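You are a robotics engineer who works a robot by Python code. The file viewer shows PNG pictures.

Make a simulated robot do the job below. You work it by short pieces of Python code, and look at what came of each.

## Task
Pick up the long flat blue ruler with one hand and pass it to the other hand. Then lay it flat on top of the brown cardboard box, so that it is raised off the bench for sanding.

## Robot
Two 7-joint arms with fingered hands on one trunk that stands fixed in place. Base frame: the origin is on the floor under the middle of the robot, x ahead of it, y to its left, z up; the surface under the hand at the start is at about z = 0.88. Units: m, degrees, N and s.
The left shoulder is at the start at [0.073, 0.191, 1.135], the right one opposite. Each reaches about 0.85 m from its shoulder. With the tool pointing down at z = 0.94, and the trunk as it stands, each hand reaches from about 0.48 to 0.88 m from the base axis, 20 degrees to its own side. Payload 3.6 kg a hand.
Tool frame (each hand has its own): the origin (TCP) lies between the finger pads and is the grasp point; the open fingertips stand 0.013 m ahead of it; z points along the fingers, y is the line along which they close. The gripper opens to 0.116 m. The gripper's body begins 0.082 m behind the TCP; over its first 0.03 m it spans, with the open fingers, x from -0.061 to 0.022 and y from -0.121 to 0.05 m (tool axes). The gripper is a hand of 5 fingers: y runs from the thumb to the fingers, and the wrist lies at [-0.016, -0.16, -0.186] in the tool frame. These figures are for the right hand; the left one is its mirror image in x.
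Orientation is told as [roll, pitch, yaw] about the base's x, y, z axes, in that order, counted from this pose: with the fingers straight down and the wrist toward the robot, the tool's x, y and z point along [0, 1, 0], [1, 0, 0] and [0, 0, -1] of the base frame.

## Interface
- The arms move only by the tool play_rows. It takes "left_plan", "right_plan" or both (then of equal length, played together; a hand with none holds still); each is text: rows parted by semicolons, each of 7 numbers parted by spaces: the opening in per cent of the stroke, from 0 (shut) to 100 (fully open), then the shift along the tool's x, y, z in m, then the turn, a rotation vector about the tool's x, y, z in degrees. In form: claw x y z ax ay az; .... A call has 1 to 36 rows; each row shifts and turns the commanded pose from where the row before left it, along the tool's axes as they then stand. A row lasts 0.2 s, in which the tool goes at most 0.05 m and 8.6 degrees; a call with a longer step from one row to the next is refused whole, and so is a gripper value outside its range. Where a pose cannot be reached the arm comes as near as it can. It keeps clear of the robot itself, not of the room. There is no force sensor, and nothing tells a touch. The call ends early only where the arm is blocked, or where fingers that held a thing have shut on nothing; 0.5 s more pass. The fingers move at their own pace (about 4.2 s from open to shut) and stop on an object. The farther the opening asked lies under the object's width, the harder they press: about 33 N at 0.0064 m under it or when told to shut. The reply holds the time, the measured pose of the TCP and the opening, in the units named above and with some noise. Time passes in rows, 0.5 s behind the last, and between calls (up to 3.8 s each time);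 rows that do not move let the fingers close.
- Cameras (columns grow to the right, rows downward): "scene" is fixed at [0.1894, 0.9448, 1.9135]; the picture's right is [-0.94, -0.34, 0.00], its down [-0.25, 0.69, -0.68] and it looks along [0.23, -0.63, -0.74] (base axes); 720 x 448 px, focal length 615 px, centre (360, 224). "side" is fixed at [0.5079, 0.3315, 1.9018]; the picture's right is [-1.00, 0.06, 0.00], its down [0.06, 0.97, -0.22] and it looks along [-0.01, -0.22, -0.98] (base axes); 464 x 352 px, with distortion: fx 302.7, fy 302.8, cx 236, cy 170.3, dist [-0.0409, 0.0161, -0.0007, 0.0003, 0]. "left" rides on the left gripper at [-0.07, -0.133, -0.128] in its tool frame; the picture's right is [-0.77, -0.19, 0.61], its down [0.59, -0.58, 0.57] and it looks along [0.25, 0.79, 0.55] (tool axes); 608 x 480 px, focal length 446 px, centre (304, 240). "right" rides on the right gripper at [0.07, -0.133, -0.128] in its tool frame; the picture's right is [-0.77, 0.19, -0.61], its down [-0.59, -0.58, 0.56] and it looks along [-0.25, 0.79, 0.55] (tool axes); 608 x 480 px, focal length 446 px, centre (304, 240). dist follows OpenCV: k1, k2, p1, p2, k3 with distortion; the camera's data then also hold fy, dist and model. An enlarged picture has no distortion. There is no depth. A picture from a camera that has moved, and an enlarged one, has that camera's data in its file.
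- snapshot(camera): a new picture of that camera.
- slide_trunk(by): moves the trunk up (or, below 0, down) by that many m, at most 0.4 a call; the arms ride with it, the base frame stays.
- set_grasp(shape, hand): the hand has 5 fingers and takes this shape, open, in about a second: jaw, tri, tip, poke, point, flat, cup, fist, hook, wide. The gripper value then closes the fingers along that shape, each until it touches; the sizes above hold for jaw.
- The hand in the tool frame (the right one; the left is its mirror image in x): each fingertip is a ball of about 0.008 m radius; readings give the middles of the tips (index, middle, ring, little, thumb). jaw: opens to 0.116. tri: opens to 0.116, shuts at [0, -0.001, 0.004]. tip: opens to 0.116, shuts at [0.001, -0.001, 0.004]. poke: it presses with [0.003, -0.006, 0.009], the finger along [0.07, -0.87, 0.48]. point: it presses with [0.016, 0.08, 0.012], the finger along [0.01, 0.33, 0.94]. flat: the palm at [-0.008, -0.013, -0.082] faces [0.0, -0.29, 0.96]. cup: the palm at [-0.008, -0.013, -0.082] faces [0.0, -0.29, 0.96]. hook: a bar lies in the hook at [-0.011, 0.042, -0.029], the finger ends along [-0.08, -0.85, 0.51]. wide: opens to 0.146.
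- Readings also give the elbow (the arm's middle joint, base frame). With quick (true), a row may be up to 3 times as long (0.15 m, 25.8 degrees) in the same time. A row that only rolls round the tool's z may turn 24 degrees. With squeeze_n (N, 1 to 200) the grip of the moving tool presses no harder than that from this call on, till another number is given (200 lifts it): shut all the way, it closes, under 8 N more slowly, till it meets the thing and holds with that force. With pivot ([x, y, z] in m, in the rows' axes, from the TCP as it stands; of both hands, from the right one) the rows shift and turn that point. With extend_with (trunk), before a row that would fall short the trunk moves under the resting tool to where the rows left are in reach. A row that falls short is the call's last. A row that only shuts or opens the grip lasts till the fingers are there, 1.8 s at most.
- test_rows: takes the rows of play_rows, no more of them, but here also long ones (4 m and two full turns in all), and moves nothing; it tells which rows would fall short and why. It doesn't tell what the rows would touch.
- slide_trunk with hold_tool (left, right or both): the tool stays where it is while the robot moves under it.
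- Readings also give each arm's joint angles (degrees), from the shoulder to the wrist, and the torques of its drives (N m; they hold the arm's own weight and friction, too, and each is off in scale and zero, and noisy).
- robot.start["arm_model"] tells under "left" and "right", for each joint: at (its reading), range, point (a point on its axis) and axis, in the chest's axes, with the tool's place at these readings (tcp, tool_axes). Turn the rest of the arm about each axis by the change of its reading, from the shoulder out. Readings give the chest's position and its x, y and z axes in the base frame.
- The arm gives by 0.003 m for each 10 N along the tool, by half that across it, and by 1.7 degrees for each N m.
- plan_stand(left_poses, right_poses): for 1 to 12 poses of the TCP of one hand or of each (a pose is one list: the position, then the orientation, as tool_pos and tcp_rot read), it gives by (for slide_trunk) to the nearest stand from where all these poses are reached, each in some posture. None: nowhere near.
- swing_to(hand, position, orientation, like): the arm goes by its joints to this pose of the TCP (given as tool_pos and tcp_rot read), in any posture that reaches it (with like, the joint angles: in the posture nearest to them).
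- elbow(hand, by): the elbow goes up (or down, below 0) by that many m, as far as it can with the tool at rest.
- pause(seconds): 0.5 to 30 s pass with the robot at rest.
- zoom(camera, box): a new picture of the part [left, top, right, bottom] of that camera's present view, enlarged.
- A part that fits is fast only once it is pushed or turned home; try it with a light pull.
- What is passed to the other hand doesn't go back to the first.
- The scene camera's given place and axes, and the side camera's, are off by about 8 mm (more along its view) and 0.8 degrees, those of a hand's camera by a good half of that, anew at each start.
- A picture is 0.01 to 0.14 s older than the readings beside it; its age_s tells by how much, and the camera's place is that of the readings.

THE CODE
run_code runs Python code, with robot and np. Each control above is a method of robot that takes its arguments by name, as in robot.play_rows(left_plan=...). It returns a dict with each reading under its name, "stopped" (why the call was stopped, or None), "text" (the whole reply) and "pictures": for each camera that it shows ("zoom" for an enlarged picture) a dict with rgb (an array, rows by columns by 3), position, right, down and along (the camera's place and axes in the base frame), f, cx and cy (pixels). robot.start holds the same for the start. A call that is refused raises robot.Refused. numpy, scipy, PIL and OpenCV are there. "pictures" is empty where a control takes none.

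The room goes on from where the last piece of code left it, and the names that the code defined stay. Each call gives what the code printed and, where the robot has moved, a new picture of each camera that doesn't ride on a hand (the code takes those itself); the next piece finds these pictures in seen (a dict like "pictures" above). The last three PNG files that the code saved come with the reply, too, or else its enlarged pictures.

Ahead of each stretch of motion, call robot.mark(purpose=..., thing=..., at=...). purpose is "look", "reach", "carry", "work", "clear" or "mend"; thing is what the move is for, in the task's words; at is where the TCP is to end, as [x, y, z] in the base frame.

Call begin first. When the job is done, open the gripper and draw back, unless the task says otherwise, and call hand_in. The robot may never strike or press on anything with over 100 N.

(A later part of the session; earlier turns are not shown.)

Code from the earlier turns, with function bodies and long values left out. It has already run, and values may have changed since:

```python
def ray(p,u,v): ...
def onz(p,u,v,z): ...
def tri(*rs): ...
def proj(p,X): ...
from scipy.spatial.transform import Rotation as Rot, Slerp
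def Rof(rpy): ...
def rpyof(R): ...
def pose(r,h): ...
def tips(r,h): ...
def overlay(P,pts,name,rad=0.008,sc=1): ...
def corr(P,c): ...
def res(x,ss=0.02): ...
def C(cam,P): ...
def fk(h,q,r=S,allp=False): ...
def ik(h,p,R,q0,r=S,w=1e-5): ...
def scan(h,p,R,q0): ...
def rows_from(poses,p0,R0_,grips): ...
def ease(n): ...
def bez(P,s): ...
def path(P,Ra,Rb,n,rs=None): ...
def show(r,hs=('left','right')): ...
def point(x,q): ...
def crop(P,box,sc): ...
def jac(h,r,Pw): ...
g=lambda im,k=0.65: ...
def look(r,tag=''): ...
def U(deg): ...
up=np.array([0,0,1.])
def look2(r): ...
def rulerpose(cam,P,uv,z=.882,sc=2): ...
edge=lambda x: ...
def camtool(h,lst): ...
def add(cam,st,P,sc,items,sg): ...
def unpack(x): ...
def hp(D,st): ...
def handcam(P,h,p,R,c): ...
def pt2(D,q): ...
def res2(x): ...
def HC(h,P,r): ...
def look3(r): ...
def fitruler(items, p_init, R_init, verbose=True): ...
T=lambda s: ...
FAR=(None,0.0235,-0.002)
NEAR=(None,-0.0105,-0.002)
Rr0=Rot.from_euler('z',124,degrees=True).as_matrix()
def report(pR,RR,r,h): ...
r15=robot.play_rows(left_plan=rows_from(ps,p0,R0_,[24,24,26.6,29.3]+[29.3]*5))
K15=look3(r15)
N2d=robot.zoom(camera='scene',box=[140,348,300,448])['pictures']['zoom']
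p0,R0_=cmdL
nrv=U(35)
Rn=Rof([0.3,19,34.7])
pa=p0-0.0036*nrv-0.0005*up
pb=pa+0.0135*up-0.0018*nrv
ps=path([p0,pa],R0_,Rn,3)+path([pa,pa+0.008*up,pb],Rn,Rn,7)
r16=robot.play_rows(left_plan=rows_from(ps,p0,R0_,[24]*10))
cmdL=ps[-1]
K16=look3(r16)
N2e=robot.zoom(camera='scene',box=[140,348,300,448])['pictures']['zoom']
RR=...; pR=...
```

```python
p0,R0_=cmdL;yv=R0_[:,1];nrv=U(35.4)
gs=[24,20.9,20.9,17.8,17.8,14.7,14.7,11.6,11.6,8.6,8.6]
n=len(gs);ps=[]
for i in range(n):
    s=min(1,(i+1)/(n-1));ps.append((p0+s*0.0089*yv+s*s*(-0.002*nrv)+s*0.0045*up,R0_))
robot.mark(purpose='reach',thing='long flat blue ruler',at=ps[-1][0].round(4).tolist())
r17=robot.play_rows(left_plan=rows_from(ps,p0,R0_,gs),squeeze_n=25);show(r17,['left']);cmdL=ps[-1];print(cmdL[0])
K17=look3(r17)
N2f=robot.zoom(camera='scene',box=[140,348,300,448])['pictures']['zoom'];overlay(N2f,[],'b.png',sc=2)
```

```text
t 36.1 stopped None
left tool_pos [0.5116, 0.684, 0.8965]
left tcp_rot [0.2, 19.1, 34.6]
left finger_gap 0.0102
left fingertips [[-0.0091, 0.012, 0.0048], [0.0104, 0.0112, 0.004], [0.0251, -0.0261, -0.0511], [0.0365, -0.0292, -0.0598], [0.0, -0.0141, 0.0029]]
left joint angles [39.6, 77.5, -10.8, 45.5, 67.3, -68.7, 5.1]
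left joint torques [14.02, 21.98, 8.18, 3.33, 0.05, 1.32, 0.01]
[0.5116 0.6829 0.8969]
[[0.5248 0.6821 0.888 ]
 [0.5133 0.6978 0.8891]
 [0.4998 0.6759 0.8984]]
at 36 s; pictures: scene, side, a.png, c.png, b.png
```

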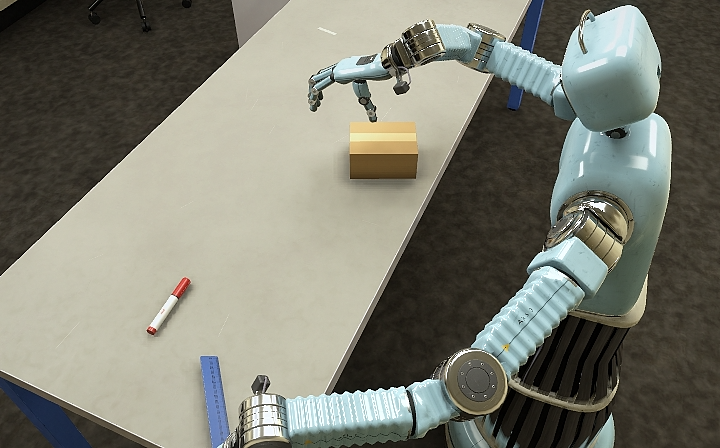

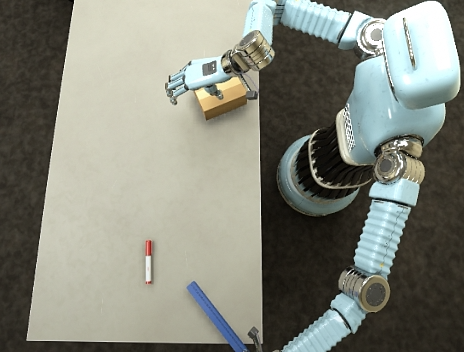

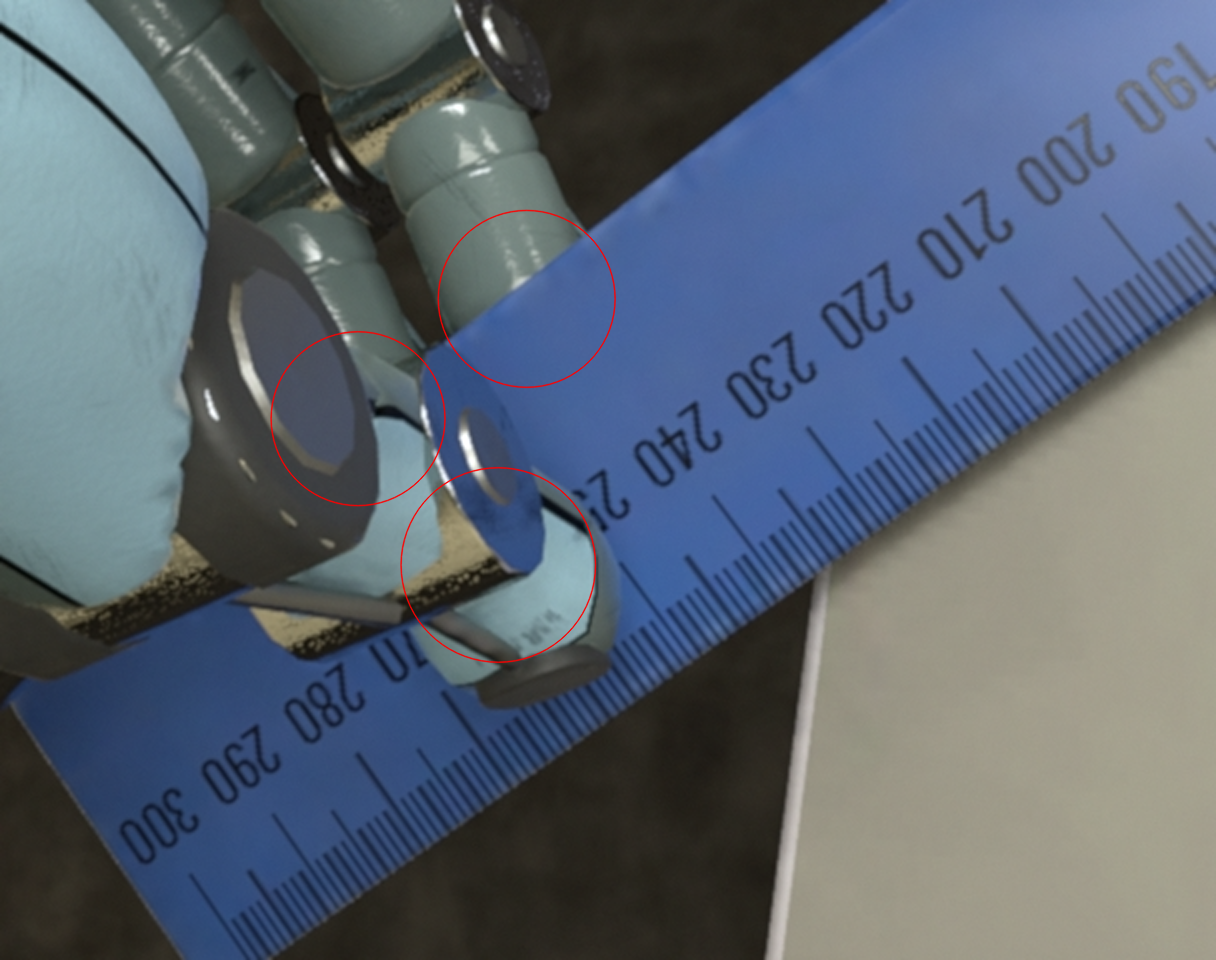

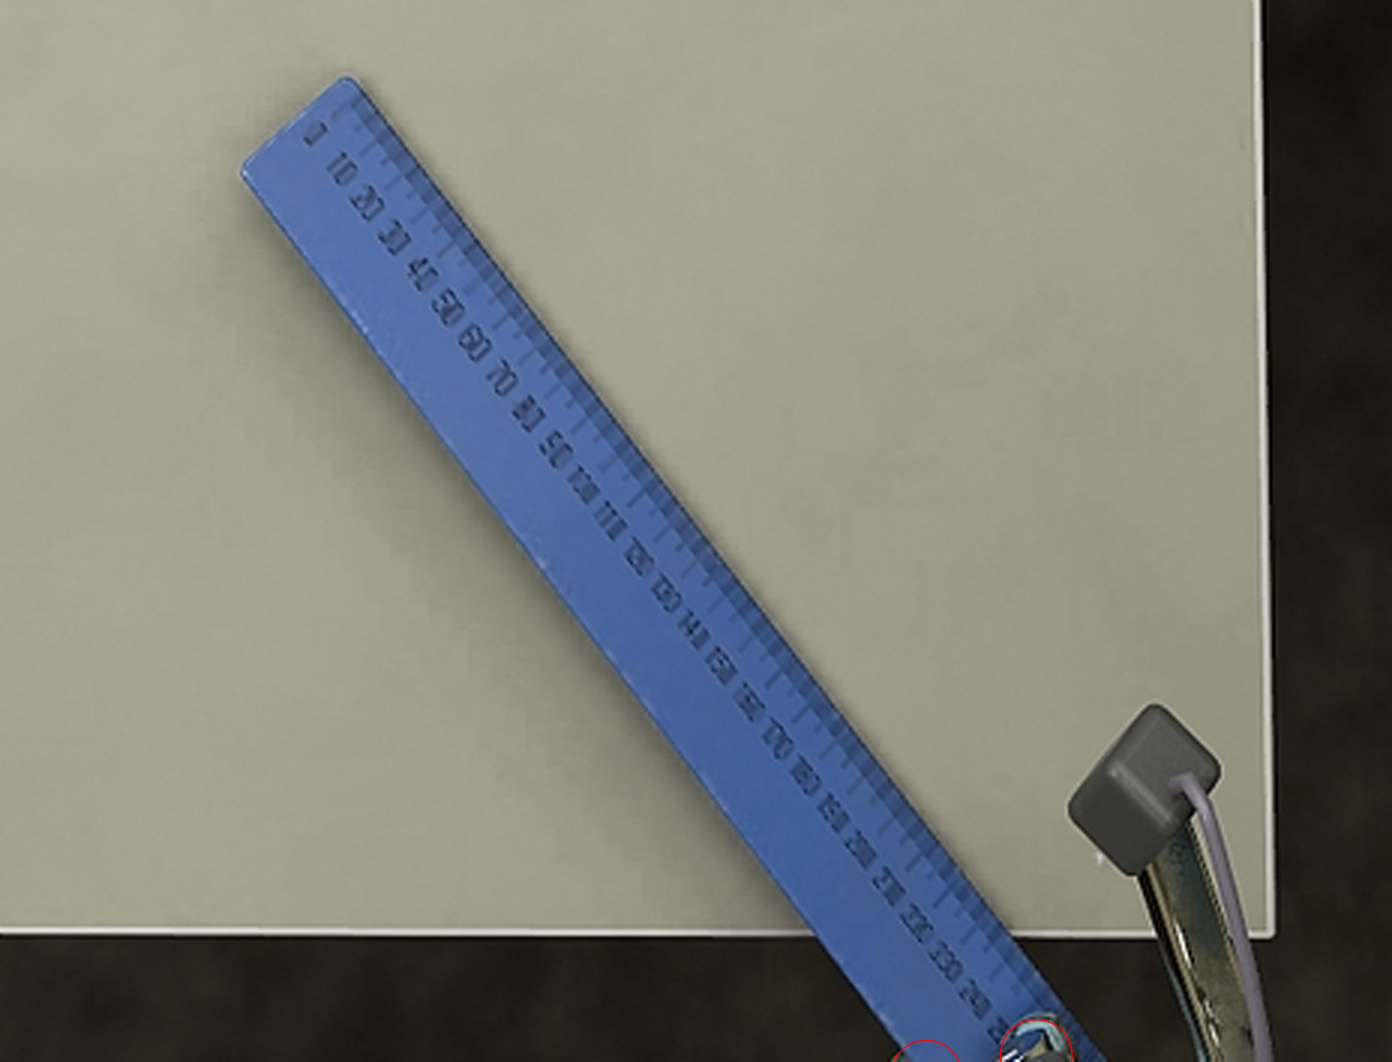

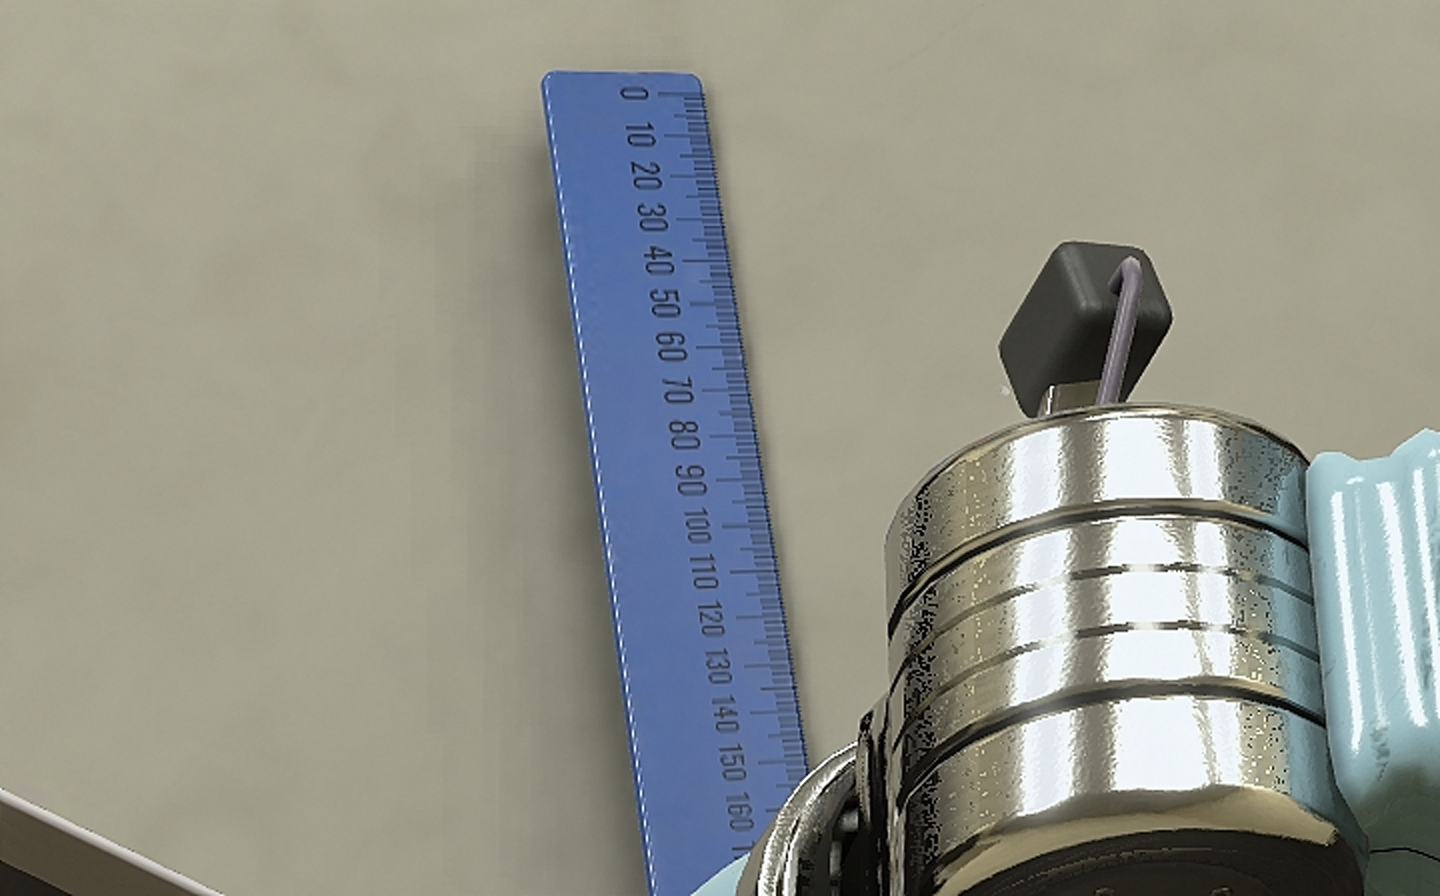

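```python
pR,RR=fitruler([(HC('left',K17[0],r17),2,2,[(T(200),1103,213),(T(240),713,495),(T(300),191,875),((250,-0.0095,-0.0005),690,655),(FAR,890,0),(FAR,425,352)]),
 (C('scene',N2f),2,1,[(T(0),658,93),(T(150),758,762),((-6,0.0235,-0.001),539,70),((-6,-0.0105,-0.001),701,73)]),
 (C('side',K17[1]),3,1,[(T(0),331,120),(NEAR,1106,1062),(FAR,915,1062)])],np.array([.575,.6,.885]),Rr0)
report(pR,RR,r17,'left')
```

```text
res [-1.2 -0.9 -0.7 -0.5  0.1 -0.6 -0.4 -1.3  0.1  1.7 -0.7  0.3  1.  -0.5
  1.1  0.3 -0.6 -0.2  0.4 -0.2  2.2  1.5] sd [0.0001 0.0002 0.0003 0.0247 0.0036 0.0011]
centre [0.5676 0.5948 0.8877] ZYX [126.7233   0.1313 -27.3631]
tips: s, from ticked edge, normal
 [[245.5  33.1  -7.7]
 [265.   33.8  -6.8]
 [255.5  16.8  12.4]]
at 36 s; pictures: none, as the robot has not moved
```

```python
p0,R0_=cmdL;nrv=U(36.5);Rn=Rof([0.3,19,36.5])
pb=p0-0.008*nrv+0.005*up
ps=[(p0,R0_)]+path([p0,p0-0.005*nrv,pb],R0_,Rn,7)
ps[0]=(p0-0.0003*nrv,R0_)
robot.mark(purpose='reach',thing='long flat blue ruler',at=pb.round(4).tolist())
r18=robot.play_rows(left_plan=rows_from(ps,p0,R0_,[0]*8),squeeze_n=6);show(r18,['left']);cmdL=ps[-1];print(cmdL[0])
K18=look3(r18)
N2g=robot.zoom(camera='scene',box=[140,338,300,448])['pictures']['zoom'];overlay(N2g,[],'b.png',sc=2)
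```

```text
t 38.7 stopped None
left tool_pos [0.5059, 0.6793, 0.9019]
left tcp_rot [0.3, 19.1, 36.6]
left finger_gap 0.0078
left fingertips [[-0.0097, 0.0038, 0.003], [0.0097, 0.003, 0.0041], [0.0255, -0.0244, -0.0651], [0.0379, -0.0269, -0.0716], [0.0004, -0.0119, 0.0026]]
left joint angles [35.9, 79.3, -9.6, 50.6, 67.6, -69.5, 10.4]
left joint torques [14.66, 21.57, 8.48, 2.66, -0.09, 1.13, -0.07]
[0.5052 0.6781 0.9019]
[[0.5138 0.6731 0.8978]
 [0.5013 0.688  0.8971]
 [0.4959 0.6724 0.9033]]
at 39 s; pictures: scene, side, a.png, c.png, b.png
```

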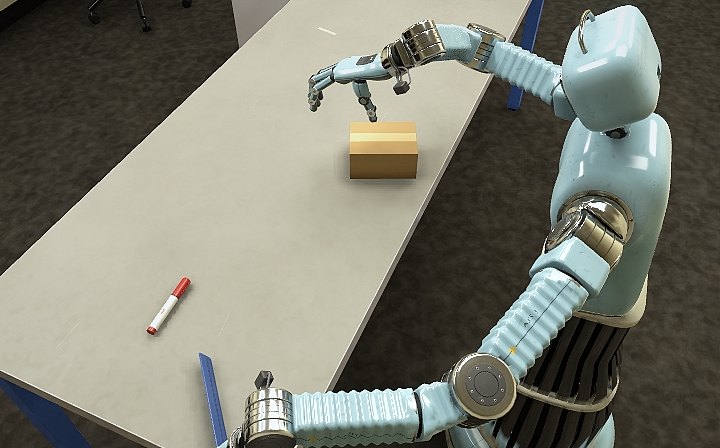

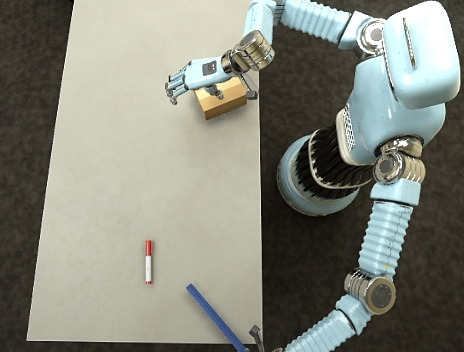

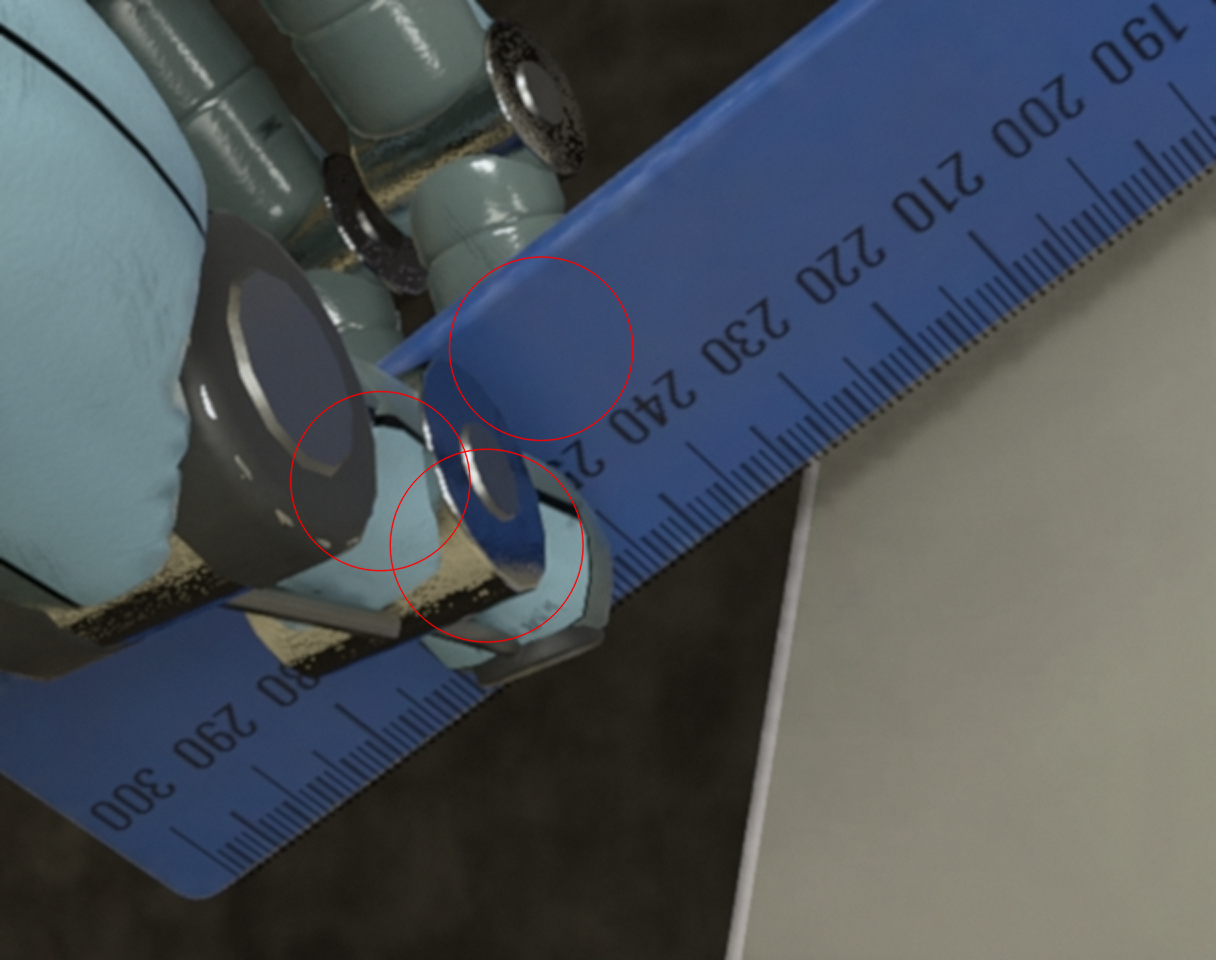

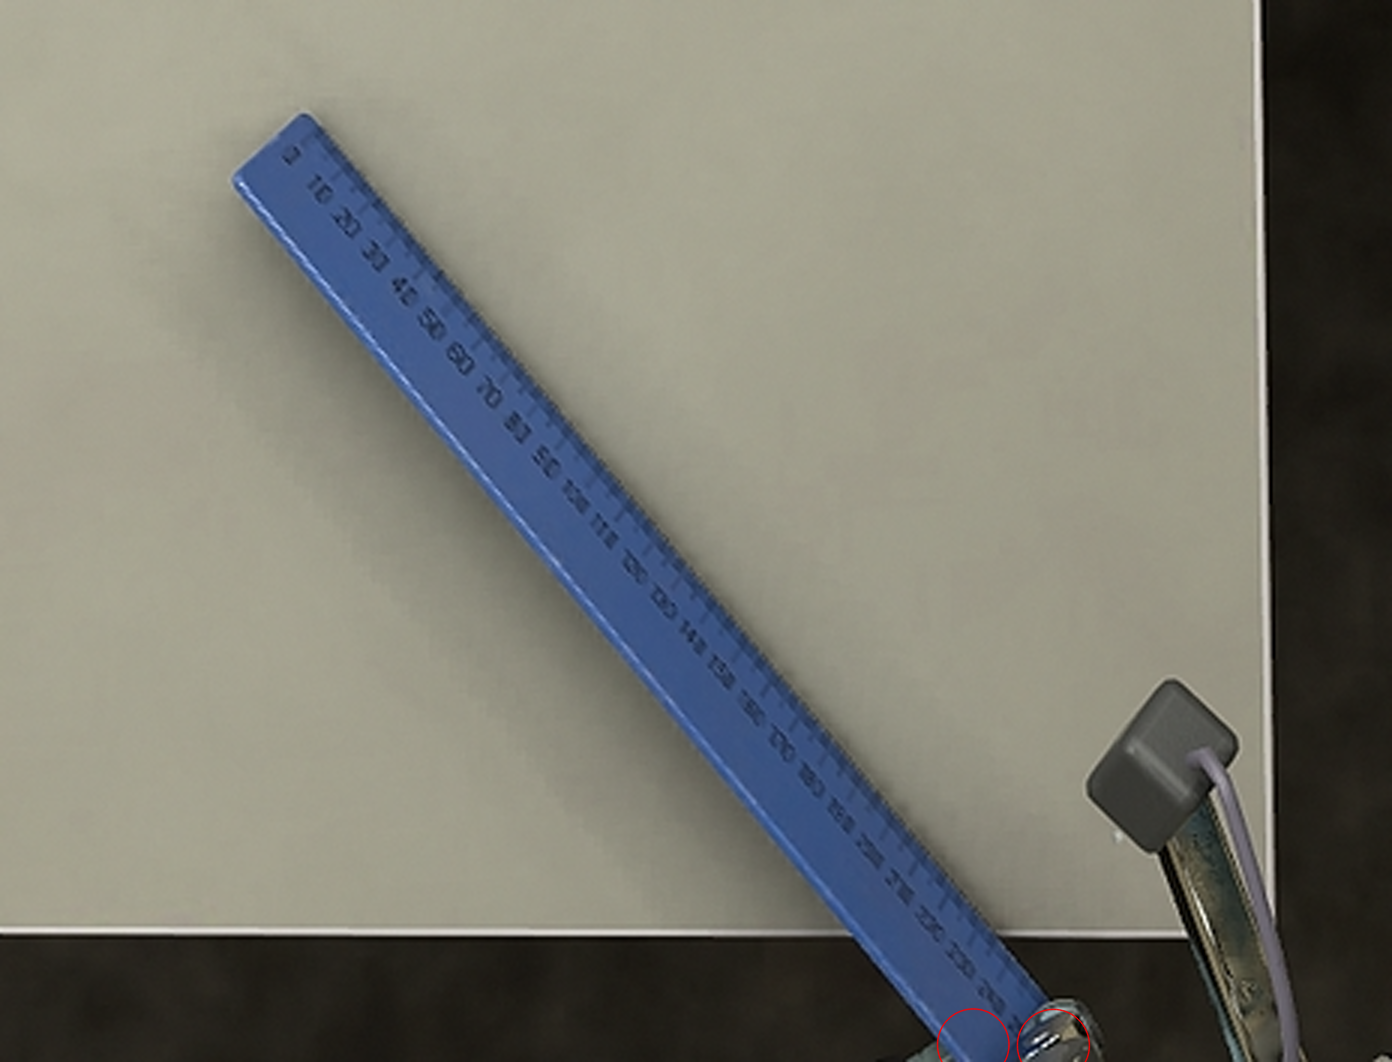

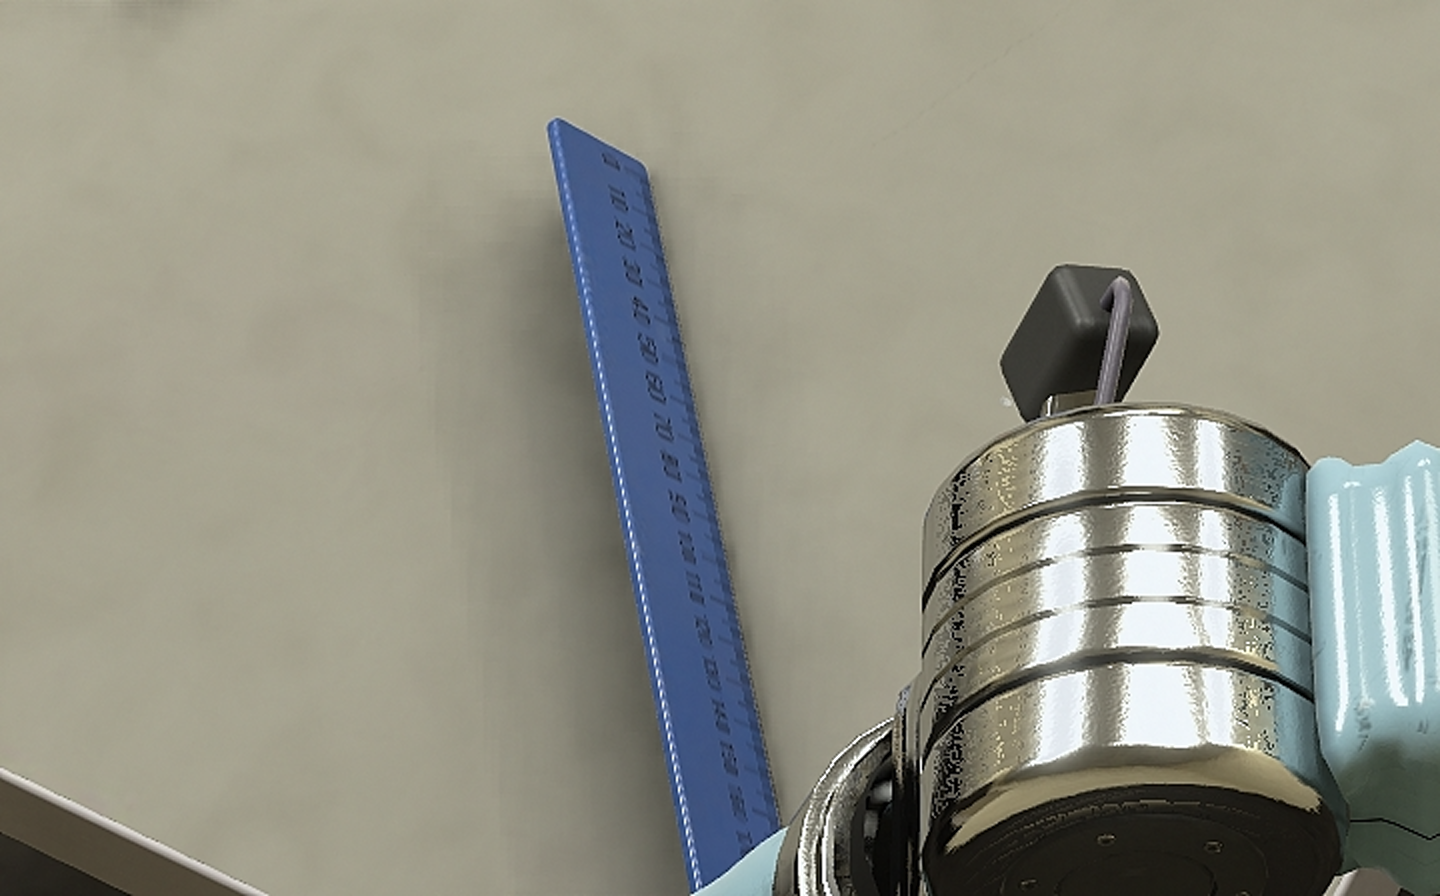

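```python
Rr1=Rot.from_euler('ZYX',[128,0,-60],degrees=True).as_matrix()
pR,RR=fitruler([(HC('left',K18[0],r18),2,2,[(T(190),1171,83),(T(240),688,443),(T(300),172,827),((300,-0.0095,-0.0005),240,877),((None,0.0235,-0.003),835,0),((None,0.0235,-0.003),376,366)]),
 (C('scene',N2g),2,1.5,[(T(0),624,168),((-6,0.0235,-0.002),549,115),((-6,-0.0105,-0.001),646,167),(FAR,690,890),(NEAR,779,825)]),
 (C('side',K18[1]),3,1,[(T(0),303,143),(NEAR,1050,1002),(FAR,962,1062)])],np.array([.575,.6,.885]),Rr1)
report(pR,RR,r18,'left')
```

```text
res [-0.4  0.4 -0.3  0.  -0.3 -0.1  0.2 -0.7  0.8 -0.8  0.2  0.2 -1.   1.
  0.1 -1.2  1.  -0.4 -0.5 -0.7  0.9  0.8] sd [0.0002 0.0003 0.0004 0.0155 0.0029 0.003 ]
centre [0.5682 0.594  0.8954] ZYX [129.1972  -0.8667 -60.8297]
tips: s, from ticked edge, normal
 [[245.7  21.6  -6.4]
 [265.1  20.7  -6.7]
 [256.5  19.4   8.7]]
at 39 s; pictures: none, as the robot has not moved
```

```python
p0,R0_=cmdL;Rn=Rof([0.3,14,33])
pb=p0+np.array([0.015,-0.05,0.03])
ps=[(p0,R0_)]*3+path([p0,p0+0.025*up,pb],R0_,Rn,8)
robot.mark(purpose='carry',thing='long flat blue ruler',at=[0.6,0.2,1.03])
r19=robot.play_rows(left_plan=rows_from(ps,p0,R0_,[0]*11),squeeze_n=22);show(r19,['left']);cmdL=ps[-1];print(cmdL[0])
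Pl=robot.zoom(camera='left',box=[240,240,440,420])['pictures']['zoom'];overlay(HC('left',Pl,r19),tips(r19,'left')[[0,1,4]],'a.png',sc=2)
Ps=robot.zoom(camera='scene',box=[130,310,290,448])['pictures']['zoom'];overlay(Ps,[],'b.png',sc=2)
Pd=robot.zoom(camera='side',box=[168,265,268,352])['pictures']['zoom'];overlay(Pd,[],'c.png',sc=3)
K19=(Pl,Ps,Pd)
```

```text
t 41.3 stopped None
left tool_pos [0.5216, 0.6277, 0.9315]
left tcp_rot [0.1, 14.4, 33.1]
left finger_gap 0.008
left fingertips [[-0.0094, 0.0032, 0.0044], [0.0099, 0.0021, 0.0038], [0.0255, -0.0244, -0.0651], [0.0378, -0.0275, -0.0723], [-0.0006, -0.012, 0.002]]
left joint angles [25.5, 84.8, -6.0, 70.3, 69.3, -67.1, 23.0]
left joint torques [12.94, 21.96, 11.28, 1.05, -0.19, 1.38, -0.03]
[0.5202 0.6281 0.9319]
at 41 s; pictures: scene, side, a.png, b.png, c.png
```

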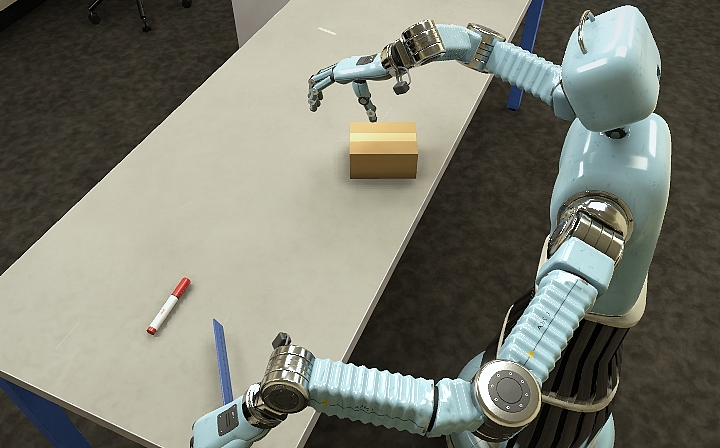

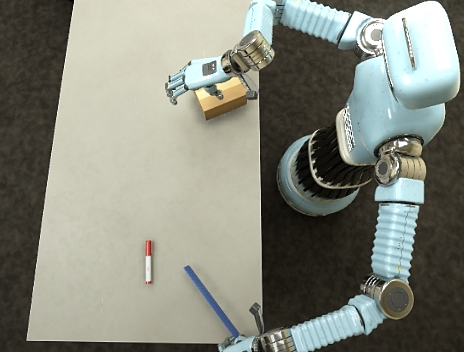

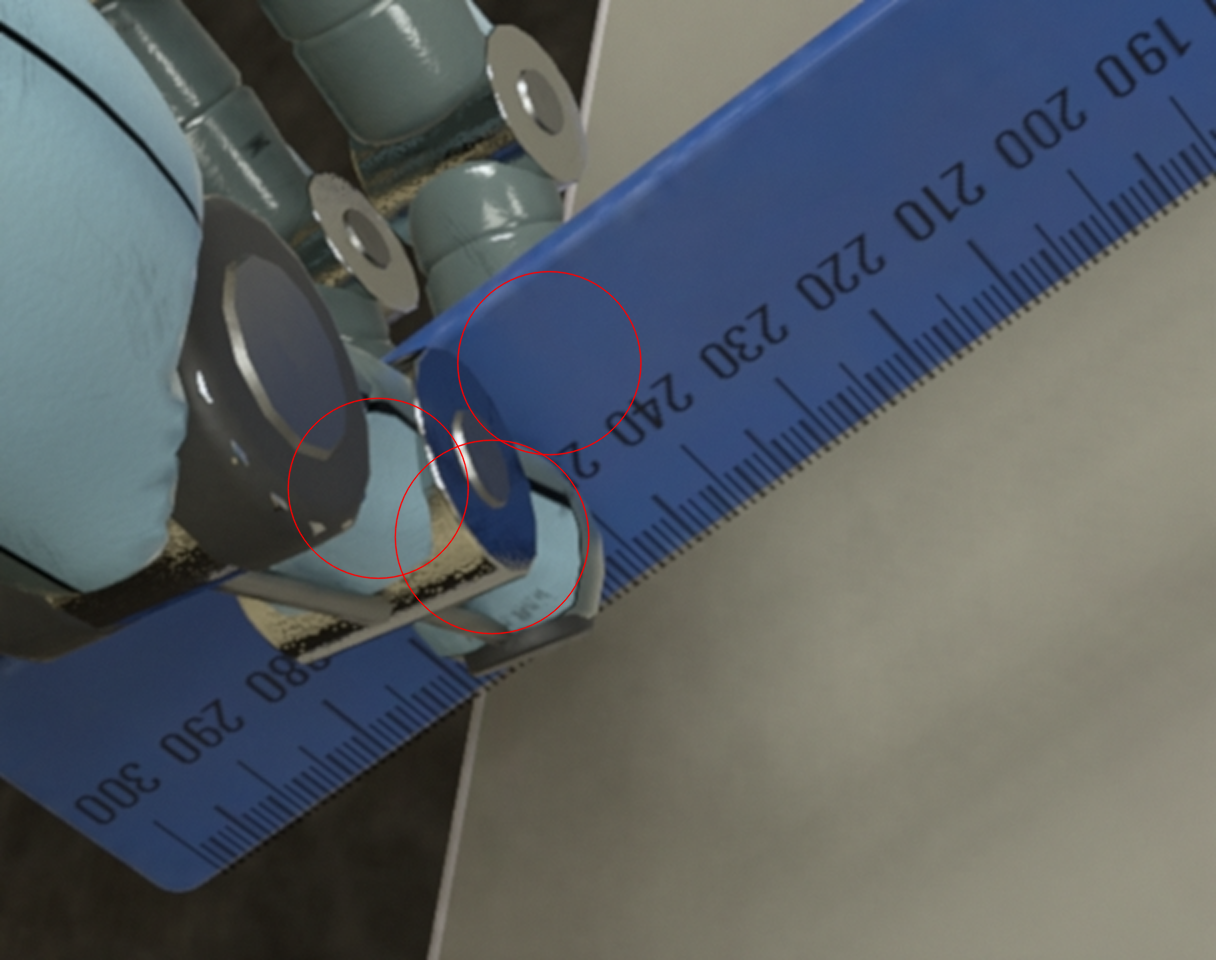

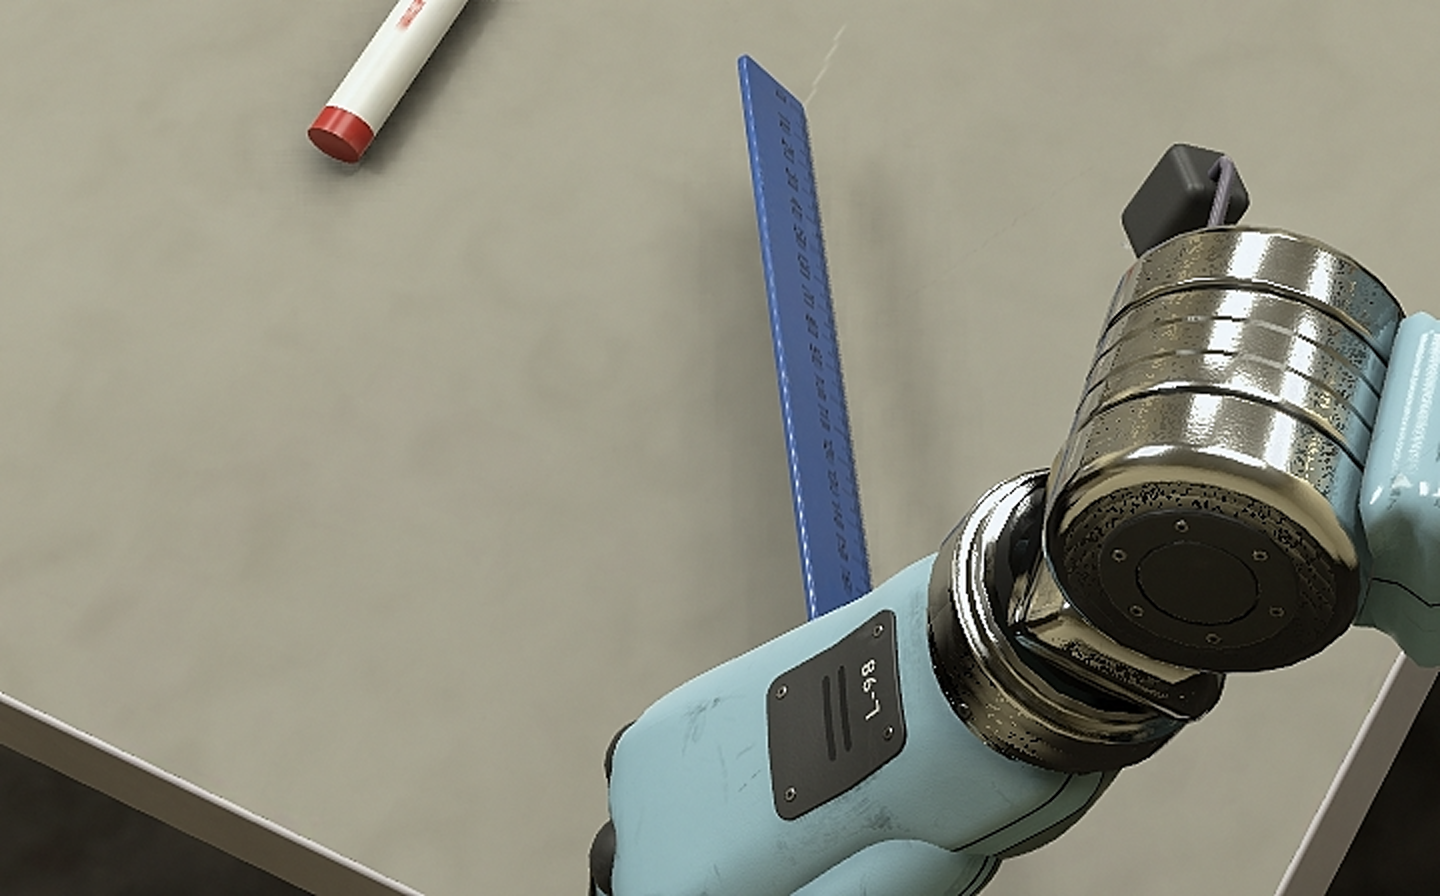

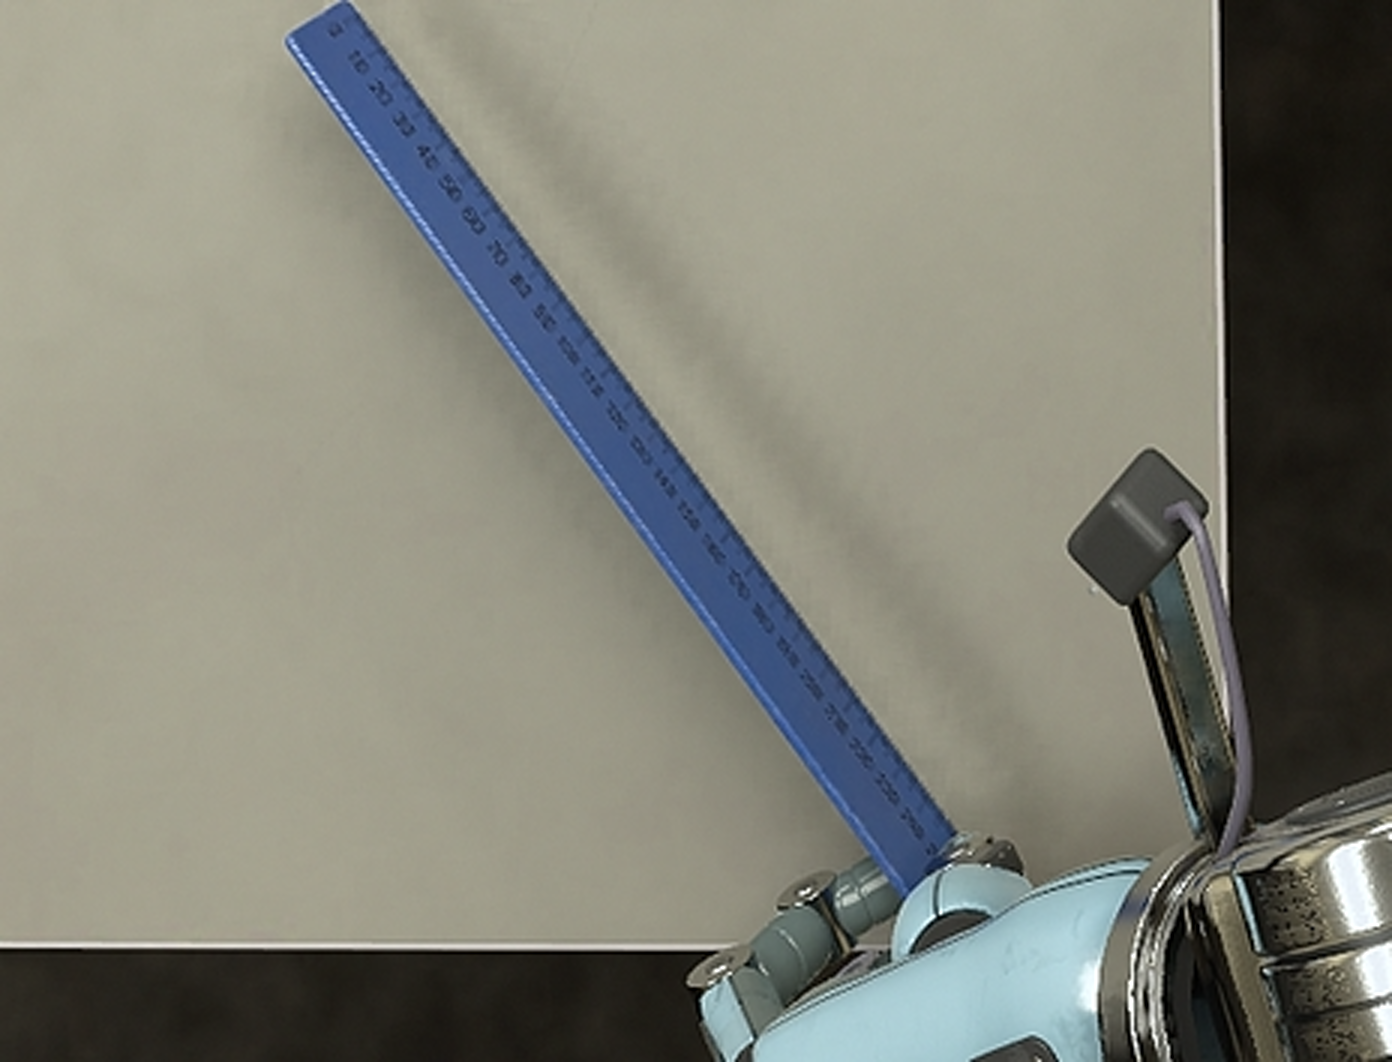

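```python
Rr1=Rot.from_euler('ZYX',[124,0,-66],degrees=True).as_matrix()
pR,RR=fitruler([(HC('left',Pl,r19),2,2,[(T(190),1172,98),(T(240),682,446),(T(300),156,822),((300,-0.0095,-0.0005),222,871),((None,0.0235,-0.003),862,0),((None,0.0235,-0.003),385,357)]),
 (C('scene',Ps),2,1.5,[((-6,0.0235,-0.002),740,53),((-6,-0.0105,-0.001),803,104),(FAR,811,618),(NEAR,872,590)]),
 (C('side',Pd),3,1.5,[((-6,0.0235,-0.002),285,38),(NEAR,956,832),(FAR,905,893),(NEAR,352,5)])],np.array([.575,.54,.92]),Rr1)
report(pR,RR,r19,'left')
p,R=pose(r19,'left');inL=(R.T@(pR-p),R.T@RR);print(inL)
# wanted ruler pose at the handover: on edge, along y, tick 30 under the right hand
RRw=Rot.from_euler('ZYX',[90,0,-82],degrees=True).as_matrix()
pRw=np.array([0.592,-0.062+0.12,1.012])
RLh=RRw@inL[1].T;pLh=pRw-RLh@inL[0];print(pLh,rpyof(RLh))
p0,R0_=cmdL;n=20
psL=path([p0,[0.56,0.48,1.03],pLh],R0_,RLh,n)
pr0,Rr0_=pose(r19,'right')
psR=path([pr0,[0.594,-0.062,1.072]],Rr0_,Rof([0,0,0]),n)
print(robot.test_rows(left_plan=rows_from(psL,p0,R0_,[0]*n),right_plan=rows_from(psR,pr0,Rr0_,np.linspace(96,32,n)))['text'])
print(np.array([p+R@(inL[0]+inL[1]@[-0.156,0.017,0]) for p,R in psL]))
```

```text
res [-0.1  0.4  0.1  0.3 -0.5  0.1  0.1 -0.4  0.4 -0.1 -0.7 -0.3  0.5 -0.2
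 -0.1 -0.7 -1.  -1.1  0.1 -0.2 -0. ] sd [0.0002 0.0003 0.0005 0.0166 0.0032 0.0035]
centre [0.5782 0.5391 0.9225] ZYX [125.4074  -2.1414 -67.3109]
tips: s, from ticked edge, normal
 [[245.7  19.9  -6.2]
 [265.   20.   -6. ]
 [255.2  20.    8.7]]
(array([-0.1052,  0.0013,  0.0088]), array([[ 0.9985,  0.0172, -0.0513],
       [-0.0483, -0.1454, -0.9882],
       [-0.0244,  0.9892, -0.1443]]))
[0.5958 0.1633 1.0182] [-1.3845 -0.368  -2.7663]
every row is in reach
left fingertips at the last pose, as now bent (base frame): [[0.599, 0.155, 1.016], [0.599, 0.175, 1.015], [0.573, 0.193, 1.084], [0.57, 0.206, 1.09], [0.586, 0.165, 1.017]]
right fingertips at the last pose, as now bent (base frame): [[0.66, -0.053, 1.067], [0.66, -0.072, 1.067], [0.66, -0.09, 1.072], [0.66, -0.106, 1.092], [0.527, -0.062, 1.068]]
[[ 0.6607  0.4061  0.9022]
 [ 0.6597  0.3981  0.9067]
 [ 0.658   0.3852  0.9137]
 [ 0.6557  0.3678  0.9224]
 [ 0.6528  0.3461  0.9324]
 [ 0.6492  0.3204  0.9429]
 [ 0.6451  0.2911  0.9534]
 [ 0.6404  0.2586  0.9634]
 [ 0.6353  0.2235  0.9724]
 [ 0.6299  0.1862  0.9802]
 [ 0.6242  0.1476  0.9866]
 [ 0.6185  0.1084  0.9914]
 [ 0.6129  0.0696  0.9947]
 [ 0.6076  0.0322  0.9967]
 [ 0.6027 -0.0027  0.9975]
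 [ 0.5983 -0.0339  0.9974]
 [ 0.5947 -0.0602  0.9968]
 [ 0.592  -0.0805  0.996 ]
 [ 0.5902 -0.0934  0.9954]
 [ 0.5896 -0.098   0.9952]]
at 41 s; pictures: scene, side
```

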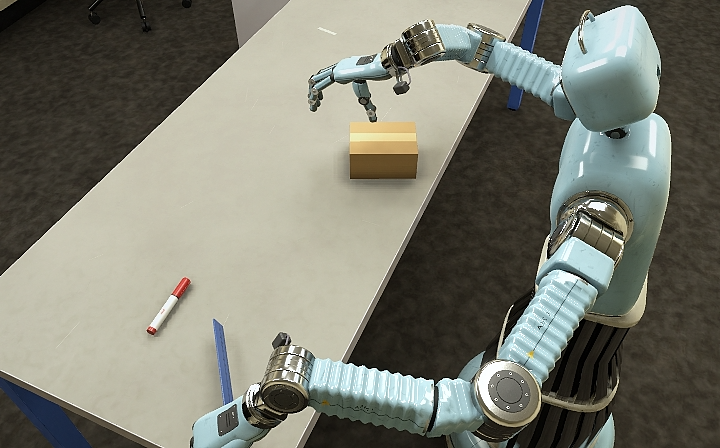

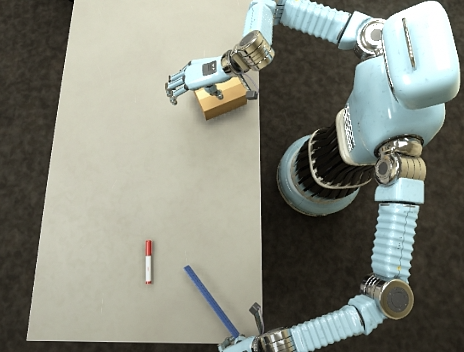

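```python
robot.mark(purpose='carry',thing='long flat blue ruler',at=pLh.round(4).tolist())
r=robot.set_grasp(shape='tri',hand='right')
r20=robot.play_rows(left_plan=rows_from(psL,p0,R0_,[0]*n),right_plan=rows_from(psR,pr0,Rr0_,np.linspace(96,30,n)));show(r20);cmdL=psL[-1];cmdR=psR[-1]
def look4(r,boxr=[40,170,400,450]):
    Pl=robot.zoom(camera='left',box=[240,240,440,420])['pictures']['zoom']
    Pr=robot.zoom(camera='right',box=boxr)['pictures']['zoom']
    Pd=robot.zoom(camera='side',box=[135,85,275,215])['pictures']['zoom']
    overlay(HC('left',Pl,r),tips(r,'left')[[0,1,4]],'a.png',sc=2);overlay(HC('right',Pr,r),tips(r,'right')[[0,1,4]],'b.png',sc=2);overlay(C('side',Pd),tips(r,'right')[[0,1,4]],'c.png',sc=3)
    return Pl,Pr,Pd
K20=look4(r20,[0,190,365,480])
```

```text
t 46.8 stopped None
left tool_pos [0.5977, 0.1643, 1.0199]
left tcp_rot [-1.7, -0.6, -2.7]
left finger_gap 0.008
left fingertips [[-0.0087, 0.0025, 0.0029], [0.0098, 0.0022, 0.0031], [0.0255, -0.0244, -0.0651], [0.0376, -0.0273, -0.0714], [0.0009, -0.0122, 0.0024]]
left joint angles [60.2, 59.8, -27.7, 117.0, 48.0, -86.9, 52.1]
left joint torques [19.27, 9.56, 11.43, 1.6, -0.86, 1.38, 0.01]
right tool_pos [0.5933, -0.0616, 1.0723]
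right tcp_rot [0.0, 0.1, 0.0]
right finger_gap 0.0333
right fingertips [[0.0098, 0.0255, 0.0042], [-0.0091, 0.0252, 0.0031], [-0.0251, -0.0271, -0.0509], [-0.0369, -0.0293, -0.0609], [-0.0002, -0.0246, 0.0037]]
right joint angles [81.6, 47.4, -41.0, 111.8, 47.0, -100.5, 64.4]
right joint torques [17.01, 4.8, 5.57, 0.91, -0.98, 0.59, 0.2]
at 47 s; pictures: scene, side, a.png, b.png, c.png
```

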